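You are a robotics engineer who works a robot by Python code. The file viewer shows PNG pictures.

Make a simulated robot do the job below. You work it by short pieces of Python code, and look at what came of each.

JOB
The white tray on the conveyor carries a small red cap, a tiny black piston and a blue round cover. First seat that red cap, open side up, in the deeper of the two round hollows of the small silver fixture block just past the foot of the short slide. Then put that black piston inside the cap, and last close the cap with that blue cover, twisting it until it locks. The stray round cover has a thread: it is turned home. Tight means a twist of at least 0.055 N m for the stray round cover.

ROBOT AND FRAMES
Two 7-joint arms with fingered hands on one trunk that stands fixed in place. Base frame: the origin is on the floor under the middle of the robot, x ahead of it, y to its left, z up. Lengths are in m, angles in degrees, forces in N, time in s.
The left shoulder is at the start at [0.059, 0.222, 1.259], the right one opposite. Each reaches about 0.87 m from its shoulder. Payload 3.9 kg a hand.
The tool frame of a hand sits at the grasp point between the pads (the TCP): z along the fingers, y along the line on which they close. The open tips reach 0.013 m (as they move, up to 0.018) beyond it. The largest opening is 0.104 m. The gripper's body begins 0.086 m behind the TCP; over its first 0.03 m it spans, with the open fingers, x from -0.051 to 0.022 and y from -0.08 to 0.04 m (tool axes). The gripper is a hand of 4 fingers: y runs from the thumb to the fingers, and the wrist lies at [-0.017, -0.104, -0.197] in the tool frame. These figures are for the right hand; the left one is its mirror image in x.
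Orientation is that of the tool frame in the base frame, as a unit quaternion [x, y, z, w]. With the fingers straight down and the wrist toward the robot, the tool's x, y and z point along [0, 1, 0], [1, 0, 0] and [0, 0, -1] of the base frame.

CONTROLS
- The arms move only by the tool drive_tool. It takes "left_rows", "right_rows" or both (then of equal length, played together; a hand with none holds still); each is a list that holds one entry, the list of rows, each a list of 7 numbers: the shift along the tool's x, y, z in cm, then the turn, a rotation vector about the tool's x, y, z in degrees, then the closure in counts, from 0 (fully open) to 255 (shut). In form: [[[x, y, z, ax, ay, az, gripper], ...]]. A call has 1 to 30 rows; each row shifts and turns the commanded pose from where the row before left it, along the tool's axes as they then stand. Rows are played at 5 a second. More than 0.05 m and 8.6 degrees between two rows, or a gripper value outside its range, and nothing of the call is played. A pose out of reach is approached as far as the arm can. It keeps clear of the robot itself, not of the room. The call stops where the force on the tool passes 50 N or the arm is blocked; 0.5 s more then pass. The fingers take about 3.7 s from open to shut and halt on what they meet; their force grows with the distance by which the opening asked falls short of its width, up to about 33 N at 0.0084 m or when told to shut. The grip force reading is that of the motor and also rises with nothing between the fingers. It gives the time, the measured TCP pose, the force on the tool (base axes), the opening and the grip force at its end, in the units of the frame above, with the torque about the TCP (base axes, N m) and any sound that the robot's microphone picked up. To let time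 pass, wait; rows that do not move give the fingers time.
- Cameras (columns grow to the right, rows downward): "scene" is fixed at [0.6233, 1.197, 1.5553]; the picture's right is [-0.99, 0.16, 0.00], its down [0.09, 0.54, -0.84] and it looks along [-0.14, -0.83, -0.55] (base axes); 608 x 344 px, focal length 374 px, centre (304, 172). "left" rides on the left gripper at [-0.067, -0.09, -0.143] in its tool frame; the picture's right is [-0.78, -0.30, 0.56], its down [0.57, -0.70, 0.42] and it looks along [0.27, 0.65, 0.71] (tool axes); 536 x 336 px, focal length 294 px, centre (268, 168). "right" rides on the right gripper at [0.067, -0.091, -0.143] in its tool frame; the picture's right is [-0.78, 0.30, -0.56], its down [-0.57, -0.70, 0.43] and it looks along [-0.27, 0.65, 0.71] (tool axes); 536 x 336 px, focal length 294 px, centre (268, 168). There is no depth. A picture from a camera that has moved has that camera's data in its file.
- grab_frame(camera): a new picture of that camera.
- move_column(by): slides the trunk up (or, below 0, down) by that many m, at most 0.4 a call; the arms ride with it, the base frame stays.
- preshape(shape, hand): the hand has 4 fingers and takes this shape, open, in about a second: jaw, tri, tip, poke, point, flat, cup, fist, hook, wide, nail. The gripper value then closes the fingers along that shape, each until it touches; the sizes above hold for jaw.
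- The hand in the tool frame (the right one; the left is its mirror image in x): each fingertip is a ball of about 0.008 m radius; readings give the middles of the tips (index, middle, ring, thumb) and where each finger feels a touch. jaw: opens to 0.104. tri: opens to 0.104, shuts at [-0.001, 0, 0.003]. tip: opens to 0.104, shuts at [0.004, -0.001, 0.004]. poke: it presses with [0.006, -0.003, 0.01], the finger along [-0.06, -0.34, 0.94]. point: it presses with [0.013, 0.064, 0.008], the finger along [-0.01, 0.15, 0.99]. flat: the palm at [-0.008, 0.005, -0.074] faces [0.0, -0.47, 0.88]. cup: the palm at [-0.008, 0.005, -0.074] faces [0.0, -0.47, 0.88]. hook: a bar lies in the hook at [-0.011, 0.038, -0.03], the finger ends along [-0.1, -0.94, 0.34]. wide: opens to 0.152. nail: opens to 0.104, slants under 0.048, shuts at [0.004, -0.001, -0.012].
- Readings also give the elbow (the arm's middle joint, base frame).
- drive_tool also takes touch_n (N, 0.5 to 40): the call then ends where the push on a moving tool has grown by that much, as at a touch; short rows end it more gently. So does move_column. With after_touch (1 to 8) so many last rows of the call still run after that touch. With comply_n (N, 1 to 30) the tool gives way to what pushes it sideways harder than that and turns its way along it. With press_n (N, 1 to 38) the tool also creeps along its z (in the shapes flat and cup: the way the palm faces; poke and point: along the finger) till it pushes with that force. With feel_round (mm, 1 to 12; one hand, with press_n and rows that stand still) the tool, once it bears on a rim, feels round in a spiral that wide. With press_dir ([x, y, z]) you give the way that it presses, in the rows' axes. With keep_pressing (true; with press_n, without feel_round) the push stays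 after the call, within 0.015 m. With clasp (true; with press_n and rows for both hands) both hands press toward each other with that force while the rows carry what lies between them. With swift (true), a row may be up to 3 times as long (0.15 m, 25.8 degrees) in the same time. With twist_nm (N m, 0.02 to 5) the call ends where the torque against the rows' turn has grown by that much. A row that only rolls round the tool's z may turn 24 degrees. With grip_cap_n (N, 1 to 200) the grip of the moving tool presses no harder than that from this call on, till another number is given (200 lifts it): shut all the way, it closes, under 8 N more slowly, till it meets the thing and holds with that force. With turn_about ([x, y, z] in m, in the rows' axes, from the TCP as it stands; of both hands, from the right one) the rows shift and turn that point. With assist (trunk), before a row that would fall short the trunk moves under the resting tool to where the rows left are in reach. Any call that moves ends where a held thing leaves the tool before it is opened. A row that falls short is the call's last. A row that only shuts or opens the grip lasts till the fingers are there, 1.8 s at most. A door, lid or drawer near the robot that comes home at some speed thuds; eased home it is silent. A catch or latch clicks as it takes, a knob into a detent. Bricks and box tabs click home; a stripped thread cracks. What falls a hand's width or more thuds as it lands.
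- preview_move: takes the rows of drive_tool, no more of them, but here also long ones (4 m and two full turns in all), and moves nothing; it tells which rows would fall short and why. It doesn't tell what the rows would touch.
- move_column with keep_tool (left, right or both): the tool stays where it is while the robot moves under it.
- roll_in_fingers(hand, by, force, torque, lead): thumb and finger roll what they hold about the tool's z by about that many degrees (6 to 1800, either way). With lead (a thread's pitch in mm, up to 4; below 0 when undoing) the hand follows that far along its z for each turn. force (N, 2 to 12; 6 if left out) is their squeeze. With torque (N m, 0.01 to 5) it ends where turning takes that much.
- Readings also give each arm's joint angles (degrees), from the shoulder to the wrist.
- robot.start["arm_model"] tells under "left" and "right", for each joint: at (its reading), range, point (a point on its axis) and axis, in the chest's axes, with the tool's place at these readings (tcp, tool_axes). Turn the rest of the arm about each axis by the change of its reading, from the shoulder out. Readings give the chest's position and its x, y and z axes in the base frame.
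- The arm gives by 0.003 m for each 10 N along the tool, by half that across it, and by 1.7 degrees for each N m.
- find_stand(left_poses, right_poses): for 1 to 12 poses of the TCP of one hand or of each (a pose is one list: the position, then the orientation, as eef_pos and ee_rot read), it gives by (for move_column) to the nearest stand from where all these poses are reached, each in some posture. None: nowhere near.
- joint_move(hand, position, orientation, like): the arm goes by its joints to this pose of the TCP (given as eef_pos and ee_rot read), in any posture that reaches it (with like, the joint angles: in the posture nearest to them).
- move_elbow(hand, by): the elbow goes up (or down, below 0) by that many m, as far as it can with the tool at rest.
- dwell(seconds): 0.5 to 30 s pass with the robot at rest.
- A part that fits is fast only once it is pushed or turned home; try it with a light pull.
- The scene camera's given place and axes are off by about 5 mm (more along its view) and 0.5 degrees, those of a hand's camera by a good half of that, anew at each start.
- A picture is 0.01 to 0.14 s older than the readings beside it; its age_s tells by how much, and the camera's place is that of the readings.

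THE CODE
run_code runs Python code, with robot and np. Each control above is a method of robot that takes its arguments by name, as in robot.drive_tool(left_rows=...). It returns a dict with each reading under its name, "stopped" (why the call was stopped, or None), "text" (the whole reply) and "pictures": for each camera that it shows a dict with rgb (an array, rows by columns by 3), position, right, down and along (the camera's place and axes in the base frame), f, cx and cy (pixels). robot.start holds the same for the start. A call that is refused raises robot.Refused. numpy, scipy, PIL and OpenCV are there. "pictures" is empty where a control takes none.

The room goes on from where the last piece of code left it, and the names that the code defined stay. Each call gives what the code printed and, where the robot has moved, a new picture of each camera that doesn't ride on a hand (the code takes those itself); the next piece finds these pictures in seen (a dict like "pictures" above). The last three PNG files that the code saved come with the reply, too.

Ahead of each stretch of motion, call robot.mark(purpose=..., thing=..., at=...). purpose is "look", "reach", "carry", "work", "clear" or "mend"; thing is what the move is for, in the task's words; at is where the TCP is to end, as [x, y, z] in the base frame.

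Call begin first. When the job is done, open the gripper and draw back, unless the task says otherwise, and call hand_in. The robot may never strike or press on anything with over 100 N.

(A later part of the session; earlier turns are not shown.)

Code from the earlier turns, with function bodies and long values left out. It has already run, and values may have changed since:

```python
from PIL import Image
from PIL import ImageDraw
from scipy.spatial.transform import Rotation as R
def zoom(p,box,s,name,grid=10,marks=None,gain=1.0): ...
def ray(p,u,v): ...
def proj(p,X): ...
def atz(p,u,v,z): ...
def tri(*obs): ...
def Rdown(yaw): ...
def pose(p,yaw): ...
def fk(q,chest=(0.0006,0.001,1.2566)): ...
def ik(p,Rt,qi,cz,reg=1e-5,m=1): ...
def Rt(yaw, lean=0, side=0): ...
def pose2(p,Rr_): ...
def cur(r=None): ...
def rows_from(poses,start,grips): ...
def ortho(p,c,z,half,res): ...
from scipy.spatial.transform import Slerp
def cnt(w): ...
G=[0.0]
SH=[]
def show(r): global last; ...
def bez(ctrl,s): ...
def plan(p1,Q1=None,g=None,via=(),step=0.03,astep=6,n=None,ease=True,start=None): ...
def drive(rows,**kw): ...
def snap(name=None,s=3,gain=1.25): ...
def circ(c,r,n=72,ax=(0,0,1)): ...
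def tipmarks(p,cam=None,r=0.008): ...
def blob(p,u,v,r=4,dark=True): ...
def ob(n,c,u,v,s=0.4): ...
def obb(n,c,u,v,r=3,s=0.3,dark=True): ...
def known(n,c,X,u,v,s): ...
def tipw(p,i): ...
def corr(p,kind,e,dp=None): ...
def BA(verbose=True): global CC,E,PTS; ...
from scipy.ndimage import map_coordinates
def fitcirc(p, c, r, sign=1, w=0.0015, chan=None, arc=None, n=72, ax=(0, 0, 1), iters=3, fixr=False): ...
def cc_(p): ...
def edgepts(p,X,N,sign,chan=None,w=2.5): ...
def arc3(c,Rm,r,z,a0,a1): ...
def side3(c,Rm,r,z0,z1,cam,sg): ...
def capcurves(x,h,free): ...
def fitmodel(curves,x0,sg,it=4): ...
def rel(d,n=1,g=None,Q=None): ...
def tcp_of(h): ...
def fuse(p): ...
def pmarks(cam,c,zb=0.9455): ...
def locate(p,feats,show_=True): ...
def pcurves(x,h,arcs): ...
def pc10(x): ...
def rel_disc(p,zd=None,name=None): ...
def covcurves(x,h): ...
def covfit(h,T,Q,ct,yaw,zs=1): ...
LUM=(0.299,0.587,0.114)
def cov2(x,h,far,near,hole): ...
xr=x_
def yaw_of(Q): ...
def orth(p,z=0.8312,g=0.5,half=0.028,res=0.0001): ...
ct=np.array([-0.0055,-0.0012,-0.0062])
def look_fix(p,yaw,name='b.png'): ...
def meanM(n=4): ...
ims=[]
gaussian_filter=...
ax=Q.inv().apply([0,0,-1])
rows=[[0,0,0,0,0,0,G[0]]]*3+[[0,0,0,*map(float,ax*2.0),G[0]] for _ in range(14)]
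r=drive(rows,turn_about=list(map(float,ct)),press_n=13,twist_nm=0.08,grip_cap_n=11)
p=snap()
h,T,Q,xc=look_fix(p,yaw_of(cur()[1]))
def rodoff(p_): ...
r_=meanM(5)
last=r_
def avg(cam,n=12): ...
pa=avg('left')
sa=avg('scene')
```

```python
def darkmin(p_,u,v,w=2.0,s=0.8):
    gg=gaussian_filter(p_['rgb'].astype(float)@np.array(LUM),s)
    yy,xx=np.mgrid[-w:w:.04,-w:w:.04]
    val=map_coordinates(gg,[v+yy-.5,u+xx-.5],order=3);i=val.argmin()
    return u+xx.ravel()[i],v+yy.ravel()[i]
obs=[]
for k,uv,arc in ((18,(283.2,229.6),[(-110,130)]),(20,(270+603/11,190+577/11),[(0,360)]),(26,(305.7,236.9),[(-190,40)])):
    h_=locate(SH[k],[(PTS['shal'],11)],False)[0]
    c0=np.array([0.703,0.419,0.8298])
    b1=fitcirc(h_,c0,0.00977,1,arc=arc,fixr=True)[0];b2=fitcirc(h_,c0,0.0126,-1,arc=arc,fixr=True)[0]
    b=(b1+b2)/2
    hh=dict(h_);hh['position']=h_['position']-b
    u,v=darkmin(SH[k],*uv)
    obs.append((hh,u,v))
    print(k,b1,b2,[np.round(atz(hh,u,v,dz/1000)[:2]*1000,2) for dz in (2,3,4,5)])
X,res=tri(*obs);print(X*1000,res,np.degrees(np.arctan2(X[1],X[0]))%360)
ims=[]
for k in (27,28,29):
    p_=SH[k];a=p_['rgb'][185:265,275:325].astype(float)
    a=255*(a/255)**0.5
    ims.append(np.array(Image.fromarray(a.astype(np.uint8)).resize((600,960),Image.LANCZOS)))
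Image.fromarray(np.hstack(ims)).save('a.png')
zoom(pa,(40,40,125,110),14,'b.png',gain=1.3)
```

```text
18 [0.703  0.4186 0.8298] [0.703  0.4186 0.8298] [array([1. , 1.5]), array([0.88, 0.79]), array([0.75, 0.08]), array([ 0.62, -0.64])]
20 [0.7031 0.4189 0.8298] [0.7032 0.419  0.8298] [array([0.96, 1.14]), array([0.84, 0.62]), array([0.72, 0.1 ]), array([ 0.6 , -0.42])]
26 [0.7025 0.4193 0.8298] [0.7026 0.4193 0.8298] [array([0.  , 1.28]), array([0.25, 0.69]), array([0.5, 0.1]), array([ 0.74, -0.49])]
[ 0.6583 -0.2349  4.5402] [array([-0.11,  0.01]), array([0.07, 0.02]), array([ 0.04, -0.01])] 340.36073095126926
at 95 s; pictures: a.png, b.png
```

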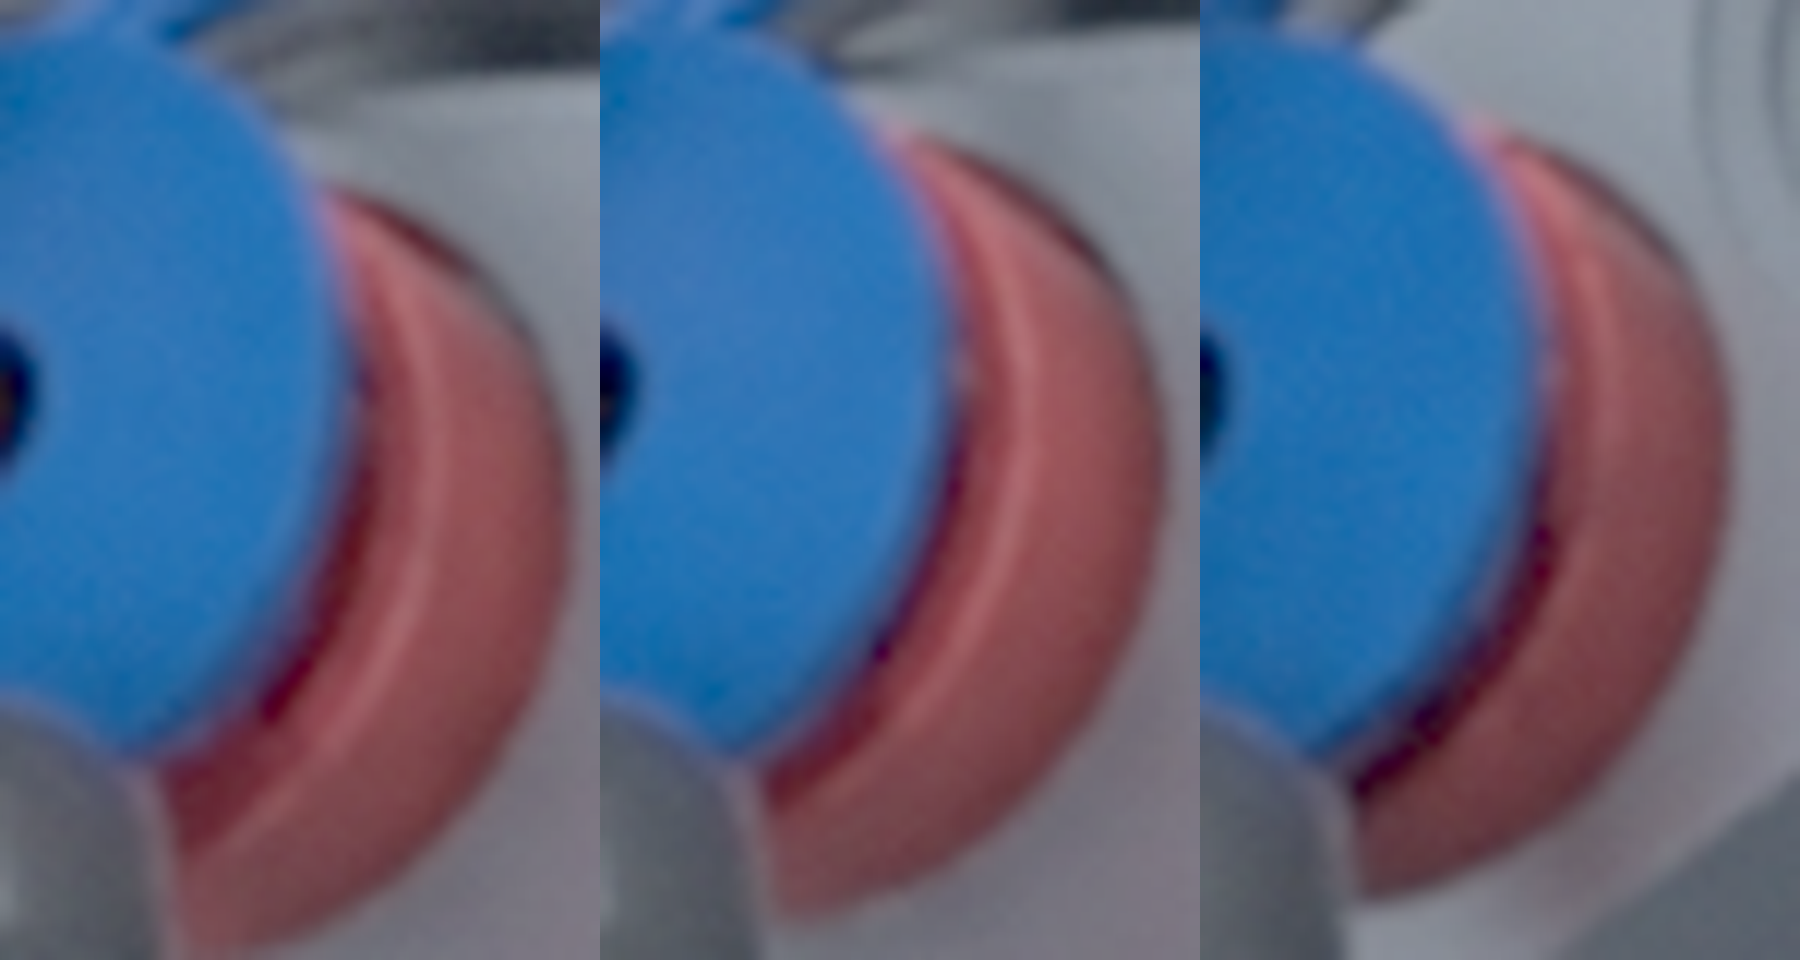

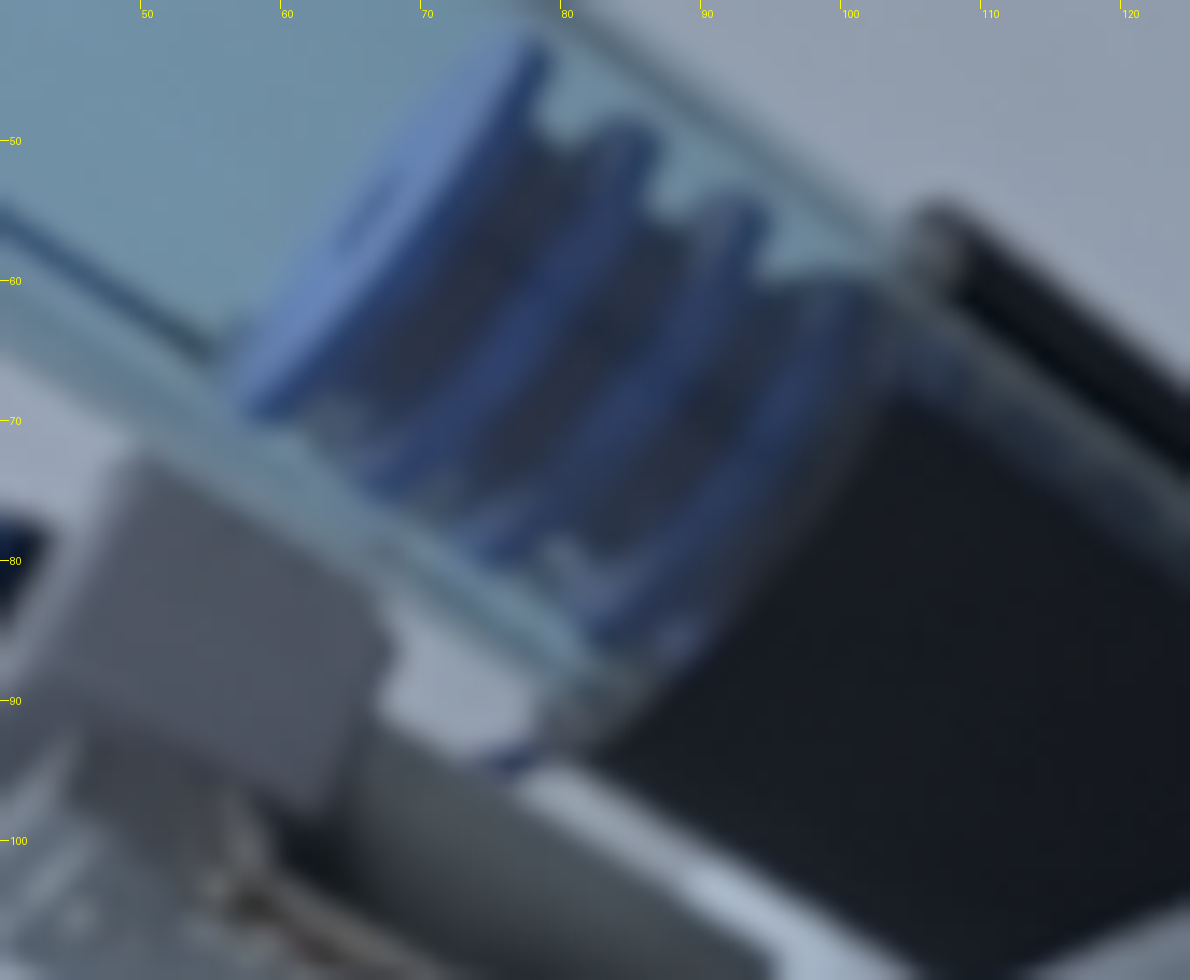

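```python
robot.mark(purpose='work',thing='blue round cover',at=[0.699,0.422,0.828])
g=cnt(0.046)
cc0=np.array([0.7043,0.4178,0.8345])
Tc=T-[0,0,0.0039]
ys=np.linspace(0,1,17)[1:]
sl=Slerp([0,1],R.concatenate([Q,Rt(65,1.3)]))
poses=[(Tc+[0,0,0.002],Q),(Tc+[0,0,0.004],Q),(Tc+[0,0,0.0055],Q)]
for t in ys:
    s=0.5*t+0.5*(3*t*t-2*t**3);Qi=sl(s)
    poses.append((cc0+[0,0,0.004*np.sin(np.pi*t)]-Qi.apply(ct),Qi))
rows=rows_from(poses,(Tc,Q),[g]*len(poses))
r=drive(rows)
def snapa(n=10):
    p=avg('left',n);p['scene']=avg('scene',3);p['tcp'],p['Q']=cur();p['tips']=np.array(last['left_fingertips']);SH.append(p);print('shot',len(SH)-1);return p
p=snapa()
h,T,Q,xc=look_fix(p,yaw_of(cur()[1]))
Image.fromarray(np.hstack([rodoff(pa),rodoff(p)])).save('a.png')
```

```text
t 99.7 stop None pos [0.701  0.4215 0.823 ] yaw 64.6 z [ 0.0044  0.0195 -0.9998]
   left_contact_force [0.3, 0.9, 0.1]
   left_moment [0.01, -0.02, 0.01]
   left_finger_gap 0.045
   left_gripper_force 0.0
   left_shape nail
   left_fingertips [[-0.0099, 0.0301, -0.0103], [0.0117, -0.0039, -0.0458], [0.0308, -0.007, -0.0543], [-0.0003, -0.0298, -0.0137]]
   left_joint angles [41.9, 33.7, -27.9, 58.8, 9.0, -82.1, 81.6]
   left_elbow [0.2941, 0.3446, 1.0053]
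  * left joints allow a turn about the tool's z of [110.0, -30.0]
   chest [-0.0003, -0.0003, 1.1668]
left frame noise 3.1335138370631936
scene frame noise 0.5379548481639557
shot 36
T [0.6998 0.4222 0.8232] [ 0.0033  0.0195 -0.9998]
cover [704.9232 417.0197 829.2648   6.1315   2.5386] [-0.0068 -0.0024 -0.0061]
yaw -32 hole [0.704  0.4175 0.8341] rod off [-0.65  0.33] angle 153
yaw 65 hole [0.7031 0.4193 0.8341] rod off [-0.58  0.11] angle 169
at 100 s; pictures: scene, b.png, c.png, a.png
```

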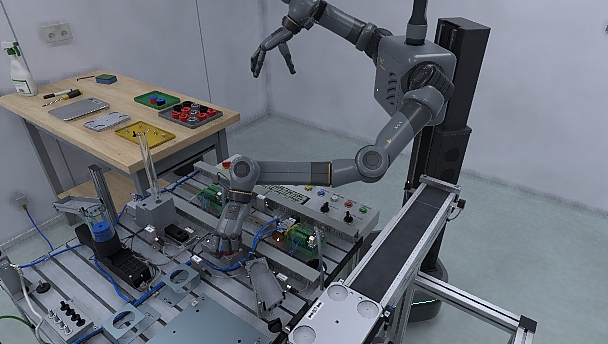

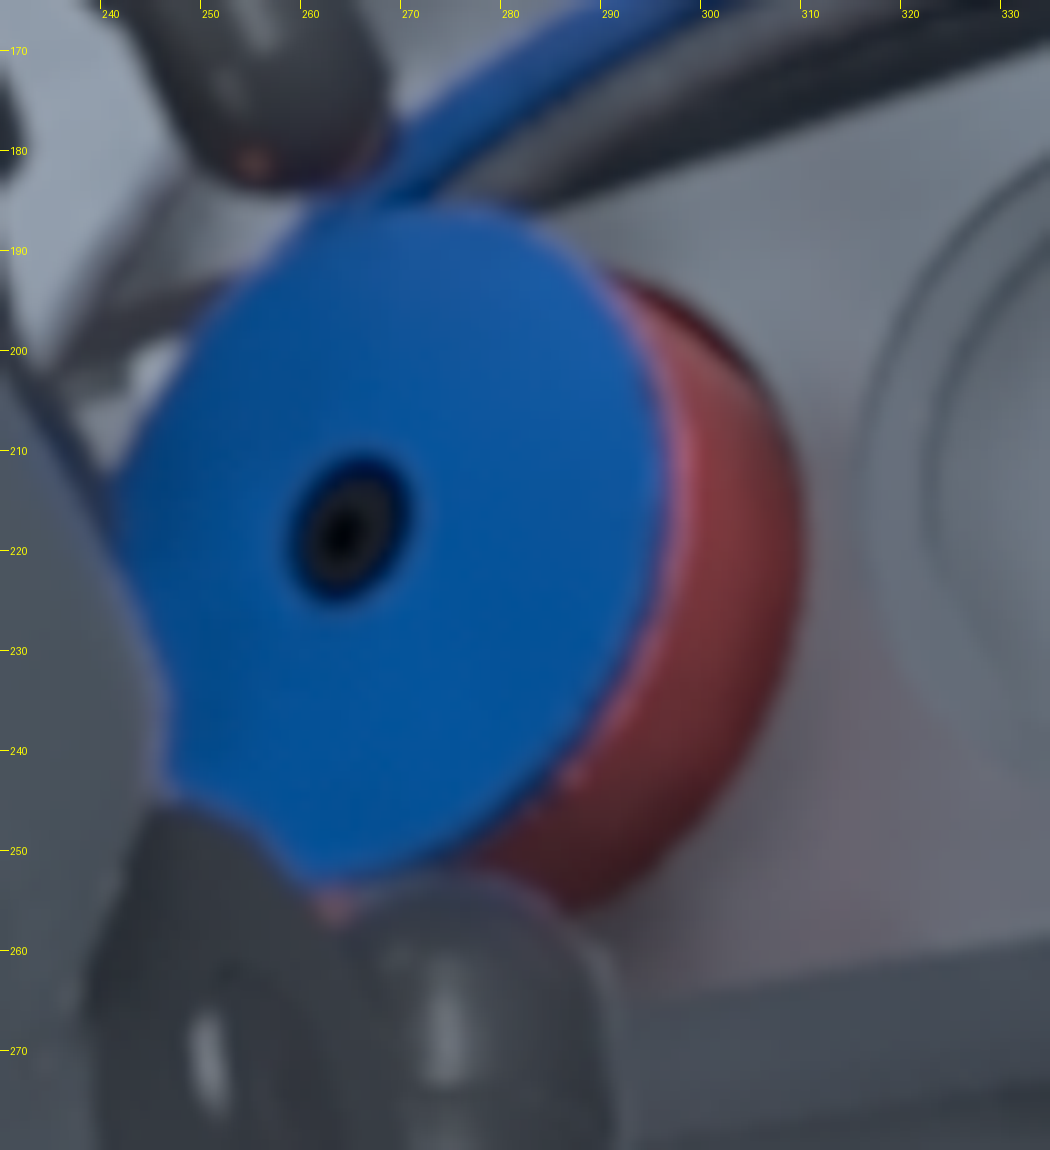

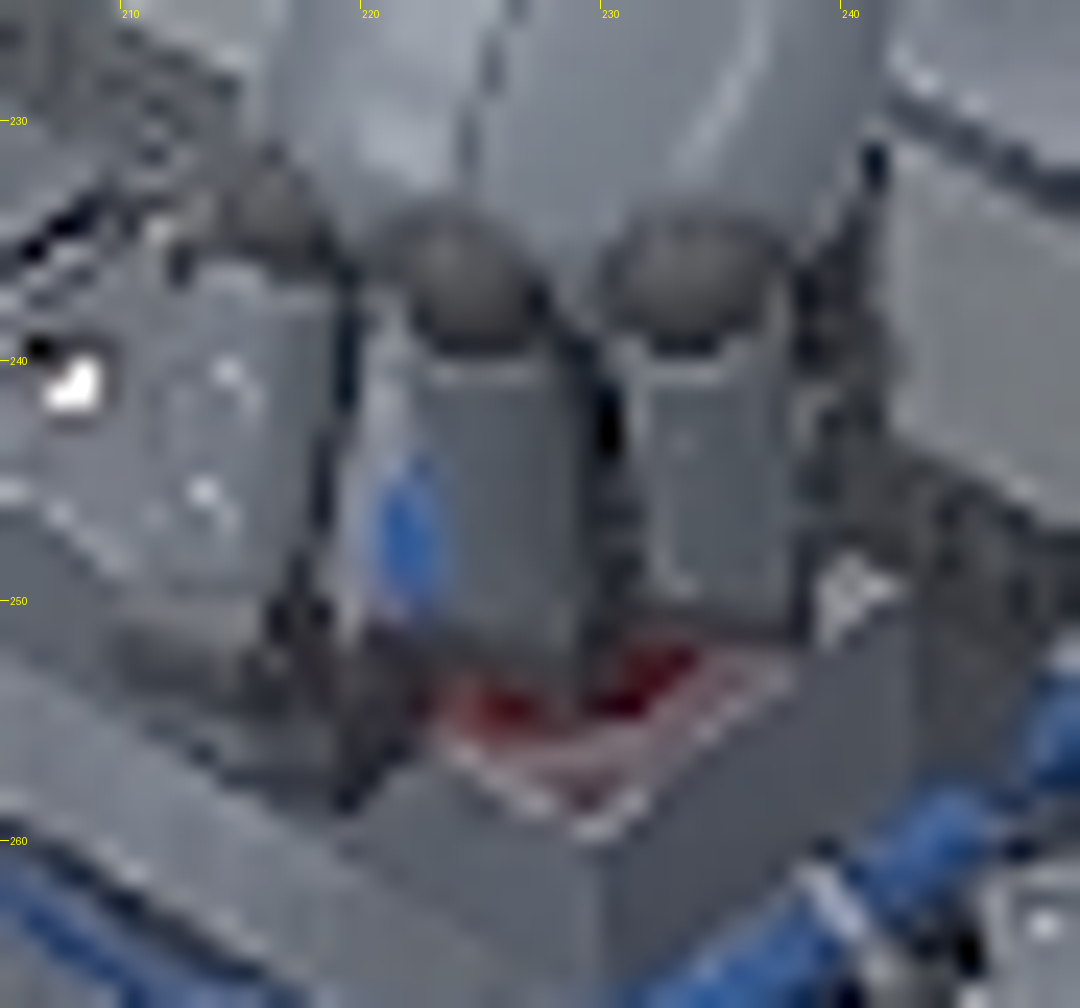

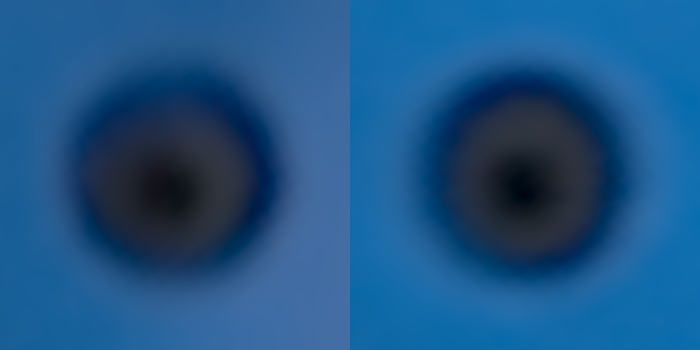

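```python
cc0=np.array([0.7031,0.4191,0.8343])
tg=cc0-Q.apply(ct);print(tg-T)
r=drive(rel(tg-T+[0,0,0.0002],3,g=cnt(0.043)))
p=snapa(4)
h,T,Q,xc=look_fix(p,yaw_of(cur()[1]))
_=rodoff(p)
print(proj(h,xc[:3]/1000))
```

```text
[-0.0011  0.0005  0.0049]
t 100.5 stop None pos [0.6981 0.4213 0.8281] yaw 64.6 z [ 0.0025  0.02   -0.9998]
   left_contact_force [0.2, -0.5, 0.4]
   left_moment [0.02, 0.0, 0.04]
   left_finger_gap 0.0425
   left_gripper_force 0.0
   left_shape nail
   left_fingertips [[-0.0094, 0.0284, -0.0104], [0.0109, -0.0031, -0.0465], [0.0303, -0.0072, -0.0529], [-0.0001, -0.0298, -0.013]]
   left_joint angles [41.6, 34.1, -27.5, 59.9, 9.0, -82.9, 81.2]
   left_elbow [0.2928, 0.3468, 1.0053]
  * left joints allow a turn about the tool's z of [110.0, -30.0]
   chest [-0.0004, -0.0002, 1.1668]
left frame noise 2.2658682596336193
scene frame noise 0.5378290095049076
shot 37
T [0.698  0.423  0.8286] [ 0.0026  0.0202 -0.9998]
cover [702.9704 419.2421 834.4915  -0.7832   1.7213] [-0.0061 -0.0011 -0.0059]
yaw 65 hole [0.7029 0.4195 0.8341] rod off [-0.44  0.21] angle 155
[272.4441 218.8812]
at 101 s; pictures: scene, b.png, c.png
```

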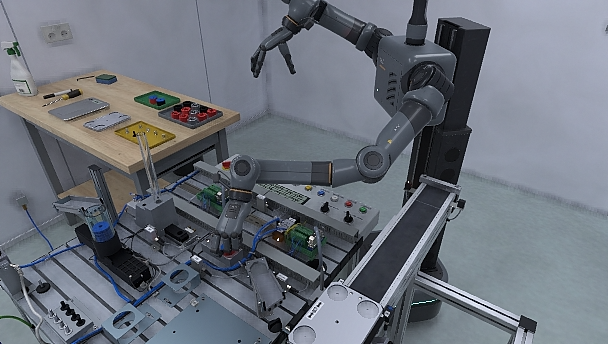

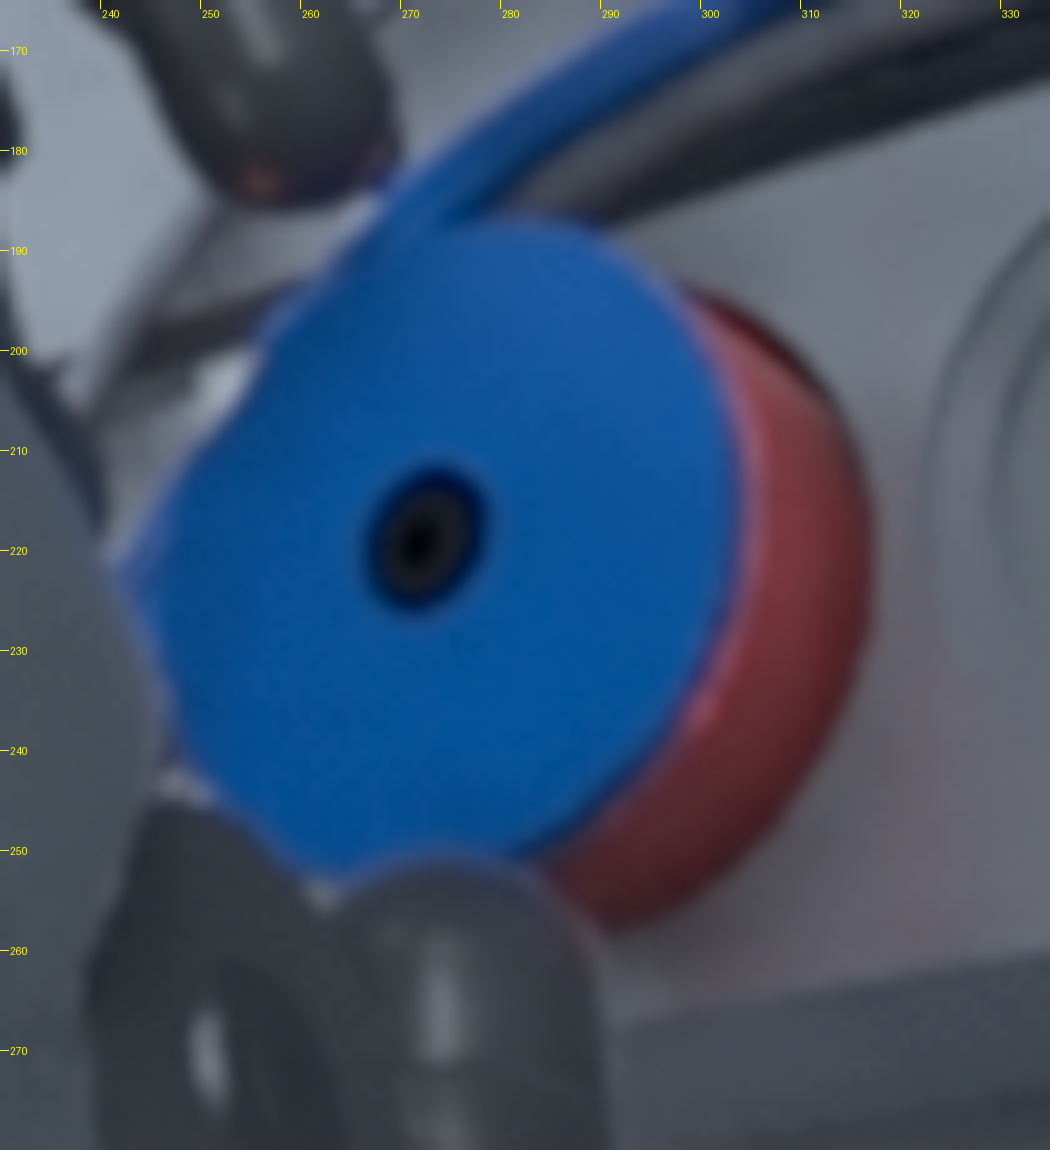

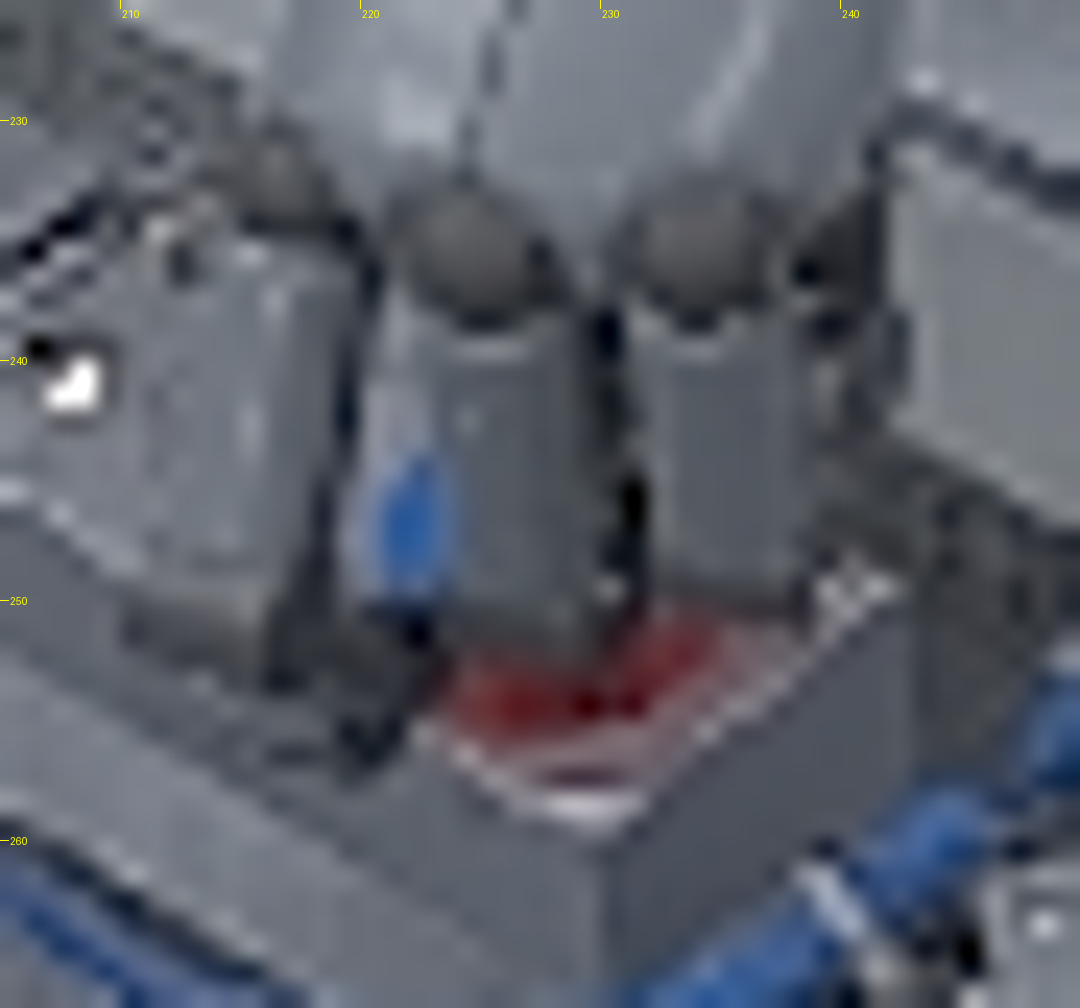

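```python
r=drive([[-0.03,0,0.05,0,0,0,G[0]],[0,0,0,0,0,0,cnt(0.024)],[0,0,0,0,0,0,cnt(0.024)]],grip_cap_n=8)
p=snapa(4);h,T,Q,xc=look_fix(p,yaw_of(cur()[1]),'a.png')
print('touch',[T+Q.apply(t)-xc[:3]/1000 for t in r.get('left_touch',[]) if t])
robot.mark(purpose='work',thing='blue round cover',at=[float(T[0]),float(T[1]),float(T[2]+0.003)])
r=drive(rel([0,0,0.0035],3))
p=snapa(6);h,T,Q,xc=look_fix(p,yaw_of(cur()[1]))
```

```text
t 102.2 stop None pos [0.6998 0.4213 0.8284] yaw 64.6 z [ 0.0025  0.02   -0.9998]
   left_contact_force [0.0, -0.1, 1.0]
   left_mean force [0.29, -0.13, 0.86]
   left_moment [0.0, 0.02, -0.04]
   left_finger_gap 0.0329
   left_gripper_force 7.8
   left_shape nail
   left_fingertips [[-0.0089, 0.0225, -0.0119], [0.0113, -0.0036, -0.0536], [0.0304, -0.0074, -0.06], [0.001, -0.0259, -0.0128]]
   left_touch [[-0.0092, 0.0182, -0.0051], None, None, [-0.003, -0.0212, -0.0052]]
   left_joint angles [41.7, 34.1, -27.5, 59.9, 9.1, -82.9, 81.2]
   left_elbow [0.2928, 0.3468, 1.0053]
  * left joints allow a turn about the tool's z of [110.0, -30.0]
   chest [-0.0003, -0.0004, 1.1668]
left frame noise 5.384117183059347
scene frame noise 0.538291223819497
shot 38
T [0.6985 0.4226 0.8286] [ 0.0019  0.0197 -0.9998]
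cover [703.0855 418.2729 834.6989  -1.449    3.2697] [-0.006  -0.0018 -0.0062]
touch [array([ 0.0115,  0.0167, -0.0008]), array([-0.011 , -0.0162, -0.0013])]
t 103.2 stop None pos [0.6992 0.4221 0.8299] yaw 64.6 z [ 0.0025  0.02   -0.9998]
   left_contact_force [-0.6, 0.3, -0.2]
   left_moment [0.02, 0.0, -0.03]
   left_finger_gap 0.0328
   left_gripper_force 7.9
   left_shape nail
   left_fingertips [[-0.0091, 0.0221, -0.0113], [0.0114, -0.0019, -0.0565], [0.0303, -0.0049, -0.0635], [0.001, -0.0259, -0.0128]]
   left_touch [[-0.0091, 0.0186, -0.0047], None, None, [-0.003, -0.0204, -0.0042]]
   left_joint angles [41.8, 34.2, -27.3, 60.1, 9.1, -83.2, 81.0]
   left_elbow [0.2906, 0.3468, 1.0101]
  * left joints allow a turn about the tool's z of [110.0, -30.0]
   chest [-0.0002, -0.0003, 1.1668]
left frame noise 1.775737408802391
scene frame noise 0.5386202246819506
shot 39
T [0.6987 0.4233 0.8308] [ 0.0024  0.0207 -0.9998]
cover [703.4651 419.1729 836.8365  -1.6283   2.9398] [-0.006  -0.0016 -0.0061]
at 103 s; pictures: scene, a.png, b.png, c.png
```

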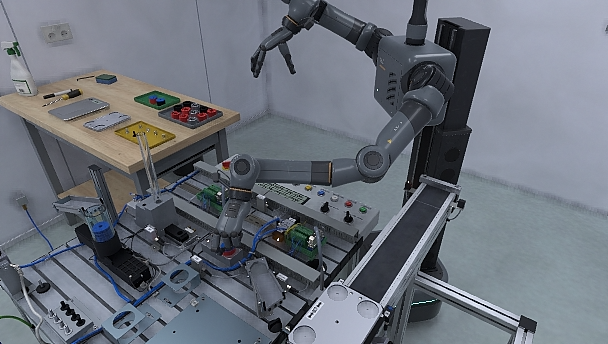

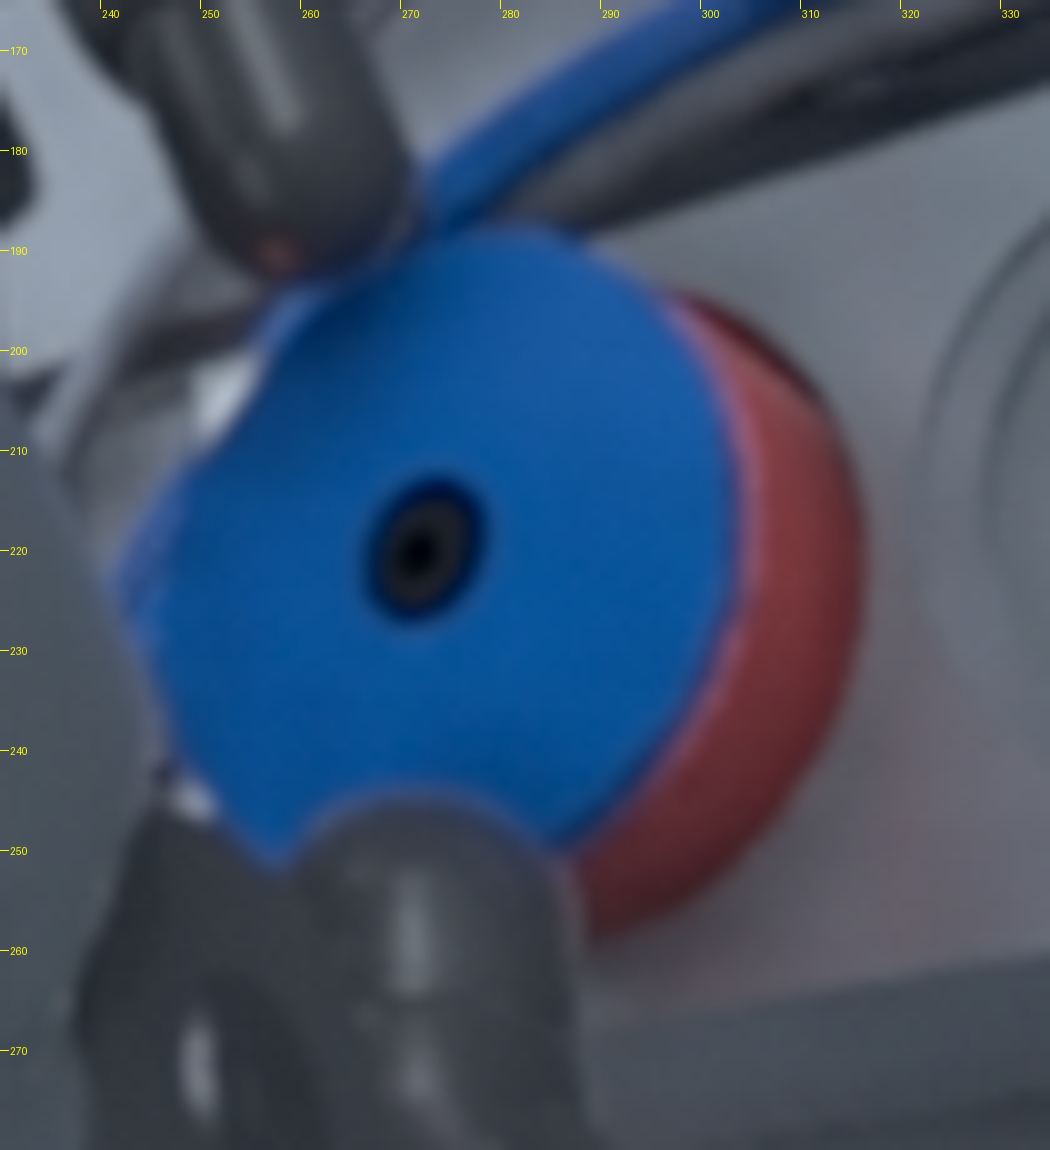

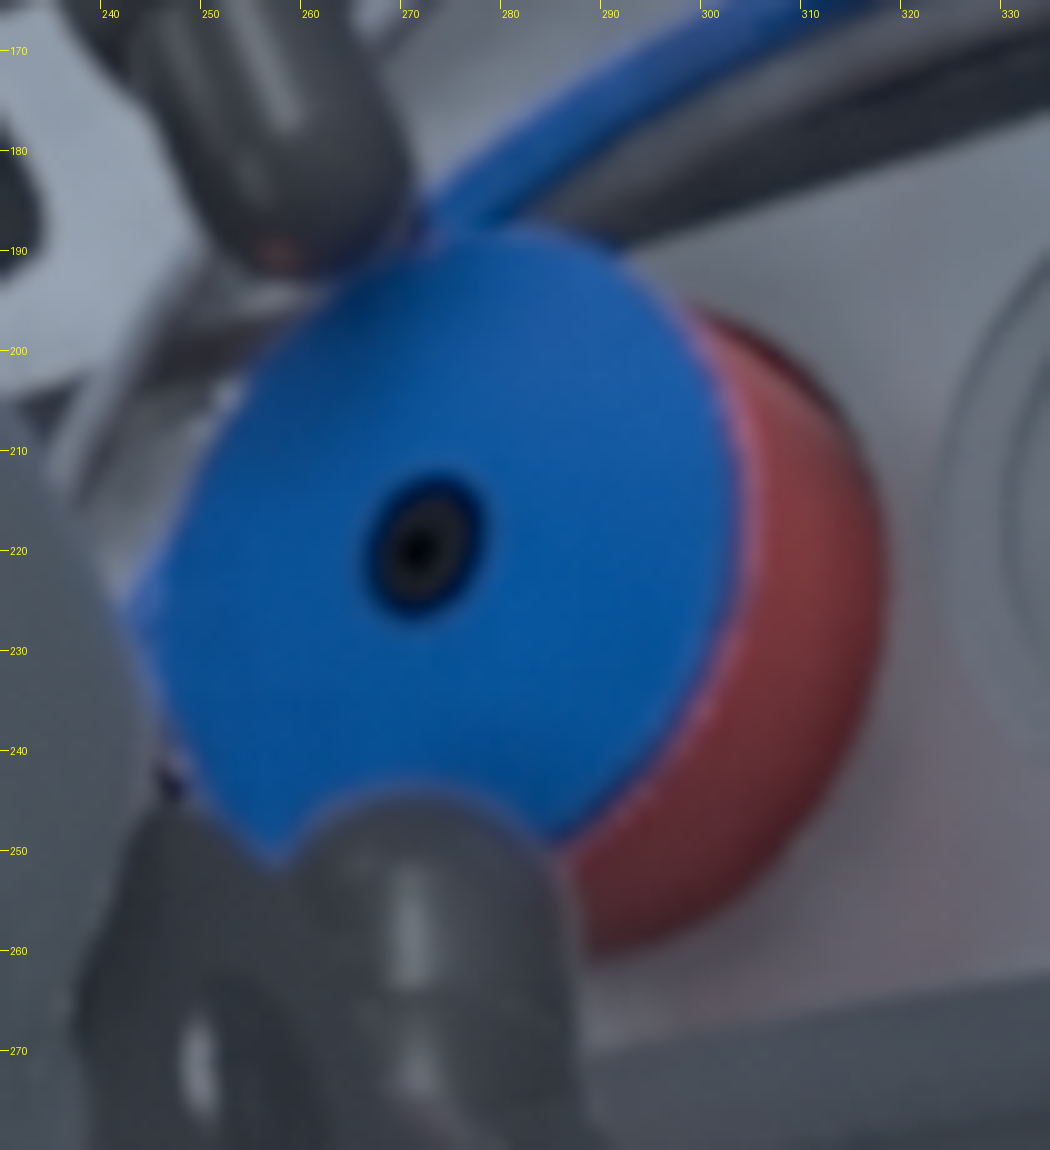

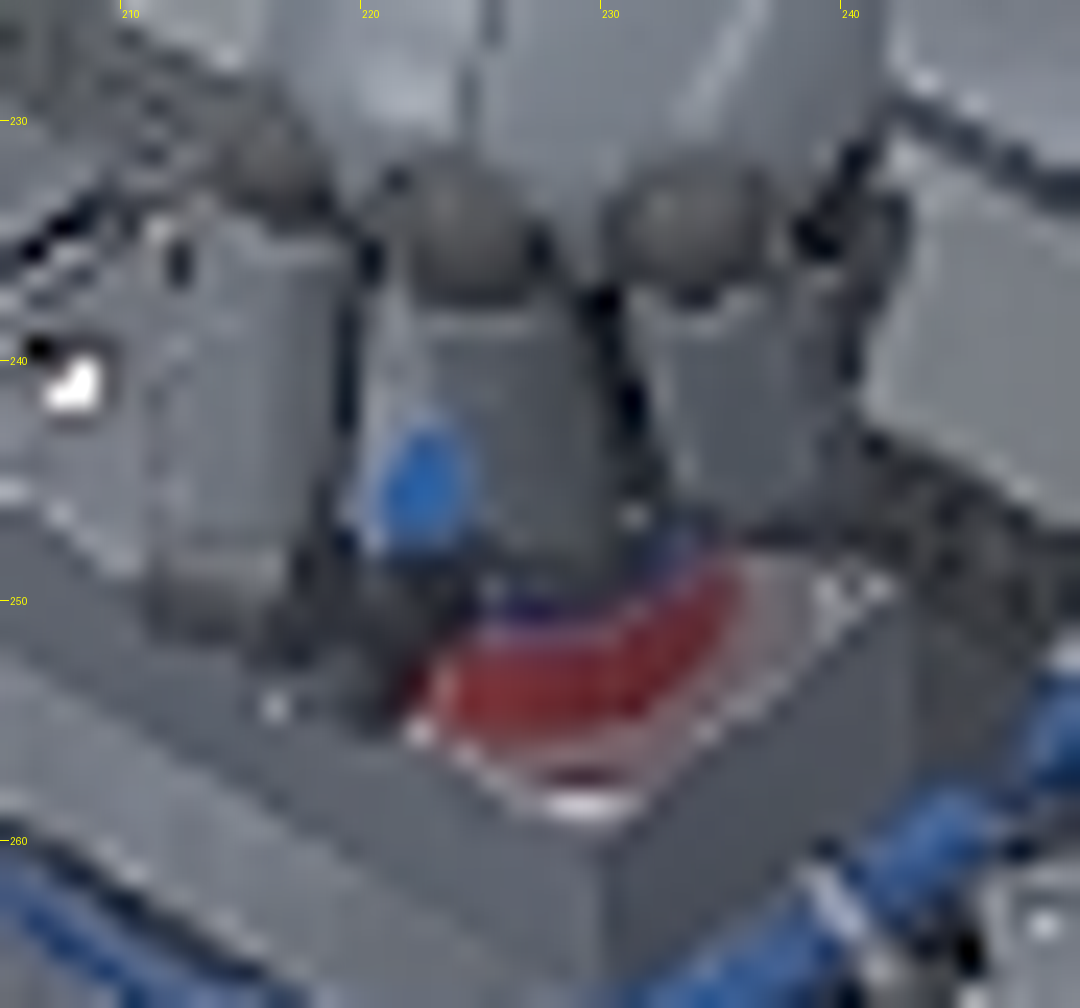

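```python
def profile(p_,zc,a0=-100,a1=-45,feat=None):
    yw=yaw_of(p_['Q'])
    h_,T_,Q_=locate(p_,feat or [(PTS['shal'],10 if yw>0 else 8)],False);h_['yaw']=yw
    c=T_+Q_.apply(ct)
    if zc is not None: c=np.array([0.7036,0.4186,zc]); c=fitcirc(h_,c,0.0042,1,w=0.0015,chan=(0,0.5,1),iters=5)[0]
    x,sd=fitmodel(lambda x:cov2(x,h_,far=[],near=[],hole=[(-10,190)]),np.r_[c*1000,0,0,xr[5:]],np.array([2,2,.01,.01,.01,.01,.01,.01]),it=5)
    c=x[:3]/1000
    zs=np.linspace(0.004,-0.016,201);out=[]
    for z in zs:
        X,_=arc3(c,R.from_euler('z',yw-57,degrees=True),0.0198,z,a0,a1);uv=proj(h_,X)
        out.append([map_coordinates(p_['rgb'][...,k].astype(float),[uv[:,1]-.5,uv[:,0]-.5],order=1).mean() for k in range(3)])
    return zs,np.array(out)
keys=[(25,None),(27,None),(28,None),(29,None),(30,None),(31,None),(32,0.8341),(34,None),('pa',0.8341),(36,0.8341),(37,0.8341),(39,None)]
W,Hh=420,300
im=Image.new('RGB',(W*4,Hh*3),'white');d=ImageDraw.Draw(im)
for i,(k,zc) in enumerate(keys):
    p_=pa if k=='pa' else SH[k]
    zs,o=profile(p_,zc,feat=[(PTS['ar1'],8),(PTS['p3'],5)] if k==25 else None)
    x0,y0=(i%4)*W,(i//4)*Hh
    for zz in range(4,-17,-1):
        X=x0+(4-zz)*20;d.line([(X,y0),(X,y0+Hh-15)],fill=(225,225,225) if zz else (120,120,120))
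        if zz%2==0:d.text((X-5,y0+Hh-14),str(zz),fill='black')
    for col,v in (('red',o[:,0]),('blue',o[:,2]),('black',(o@np.array(LUM)-35)*3)):
        d.line([(x0+(4-z*1000)*20,y0+Hh-15-vv*1.6) for z,vv in zip(zs,v)],fill=col,width=2)
    d.text((x0+5,y0+3),str(k),fill='green')
im.save('a.png')
zoom(SH[36],(262,185,315,262),14,'b.png',gain=1.5)
```

```text
at 103 s; pictures: a.png, b.png
```

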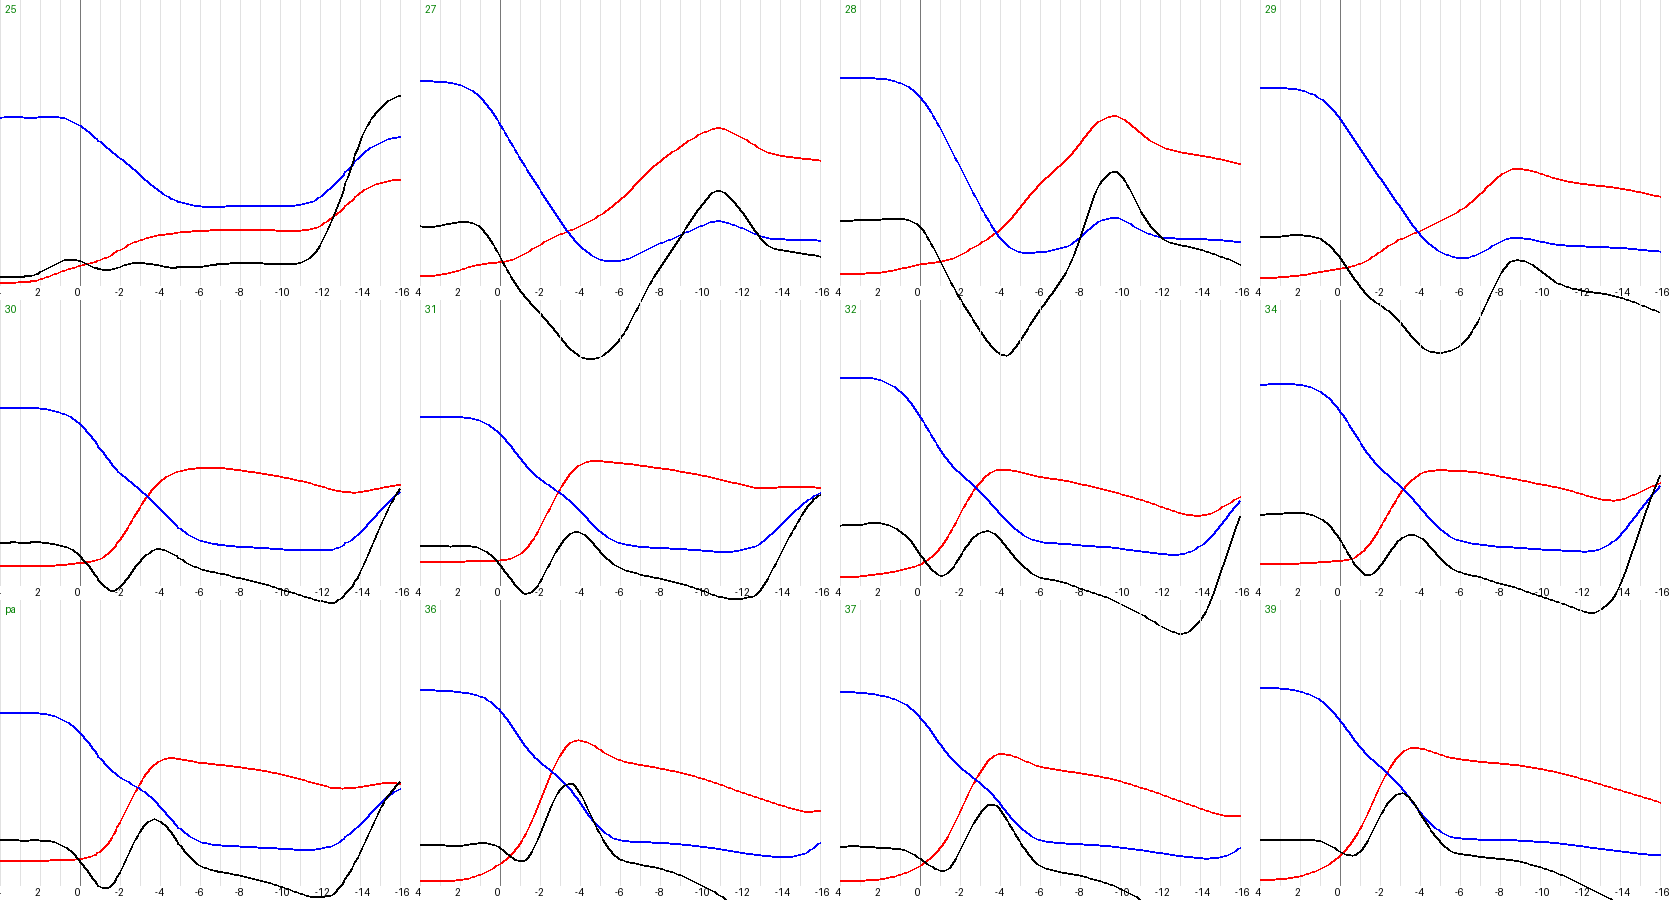

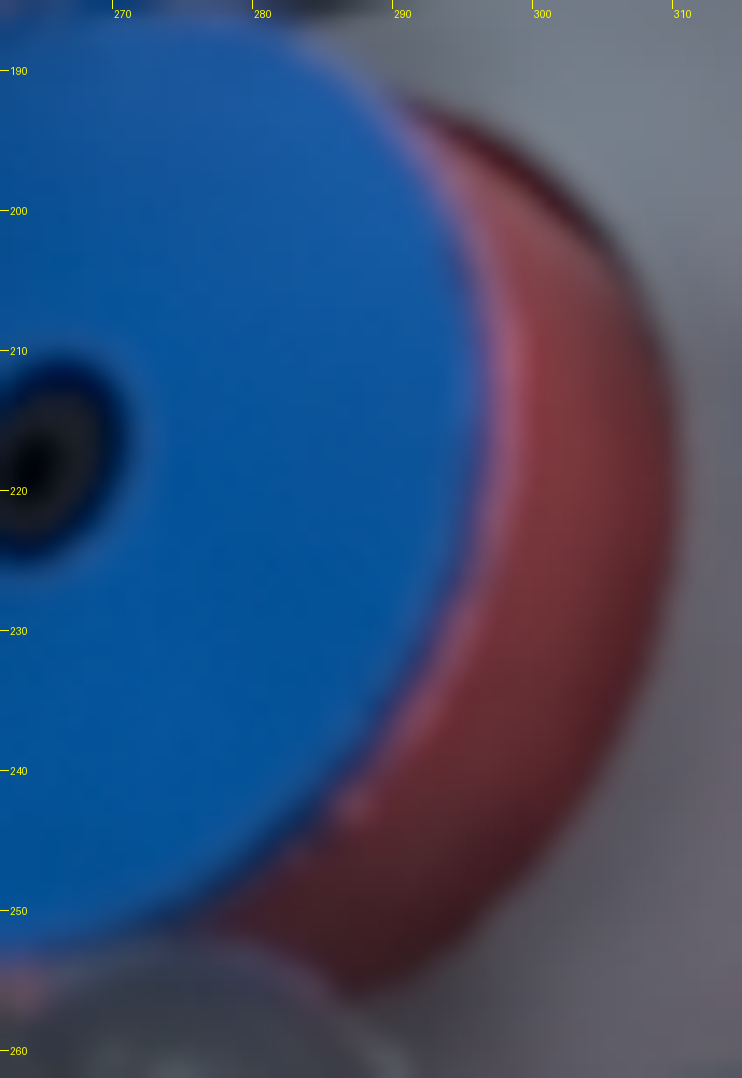

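```python
r_=robot.dwell(seconds=1.5);print(r_.get('left_mean force'),r_['left_touch'],r_['left_fingertips'])
r=drive([[0,0,0,0,0,0,G[0]]]*5,grip_cap_n=2)
p=snapa(6);h,T,Q,xc=look_fix(p,yaw_of(cur()[1]))
print('hollow',fitcirc(h,PTS['rim'],0.0207,1,w=0.0015,arc=[(-115,5)],fixr=True,chan=(0,1,0)))
zs,o=profile(p,None);l=o@np.array(LUM);m=(zs<-0.002)&(zs>-0.008);print('seam',zs[m][l[m].argmax()])
```

```text
[-0.21, 0.25, -0.34] [[-0.0086, 0.0185, -0.0035], None, None, [-0.0034, -0.0212, -0.0051]] [[-0.0091, 0.0221, -0.0113], [0.0114, -0.0019, -0.0565], [0.0303, -0.0049, -0.0635], [0.001, -0.0259, -0.0128]]
t 105.8 stop None pos [0.6992 0.422  0.8299] yaw 64.6 z [ 0.0025  0.02   -0.9998]
   left_contact_force [0.0, -0.6, -0.8]
   left_mean force [-0.26, 0.0, -0.11]
   left_moment [-0.03, 0.02, -0.01]
   left_finger_gap 0.033
   left_gripper_force 1.7
   left_shape nail
   left_fingertips [[-0.0091, 0.0221, -0.0113], [0.011, -0.0029, -0.0519], [0.0303, -0.0059, -0.0598], [0.001, -0.0259, -0.0128]]
   left_touch [[-0.0088, 0.019, -0.005], None, None, [-0.0033, -0.0213, -0.0044]]
   left_joint angles [41.8, 34.2, -27.3, 60.1, 9.1, -83.2, 81.0]
   left_elbow [0.2906, 0.3468, 1.0101]
  * left joints allow a turn about the tool's z of [110.0, -30.0]
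   chest [-0.0002, -0.0003, 1.1668]
left frame noise 2.319497614853172
scene frame noise 0.5370000913565276
shot 40
T [0.6987 0.4233 0.8308] [ 0.0025  0.0208 -0.9998]
cover [703.3996 419.1112 836.8971  -1.6545   2.1342] [-0.006  -0.0016 -0.0061]
hollow (array([0.7042, 0.4193, 0.8197]), 0.0207, 0.063)
seam -0.0031000000000000003
at 106 s; pictures: scene, b.png, c.png
```

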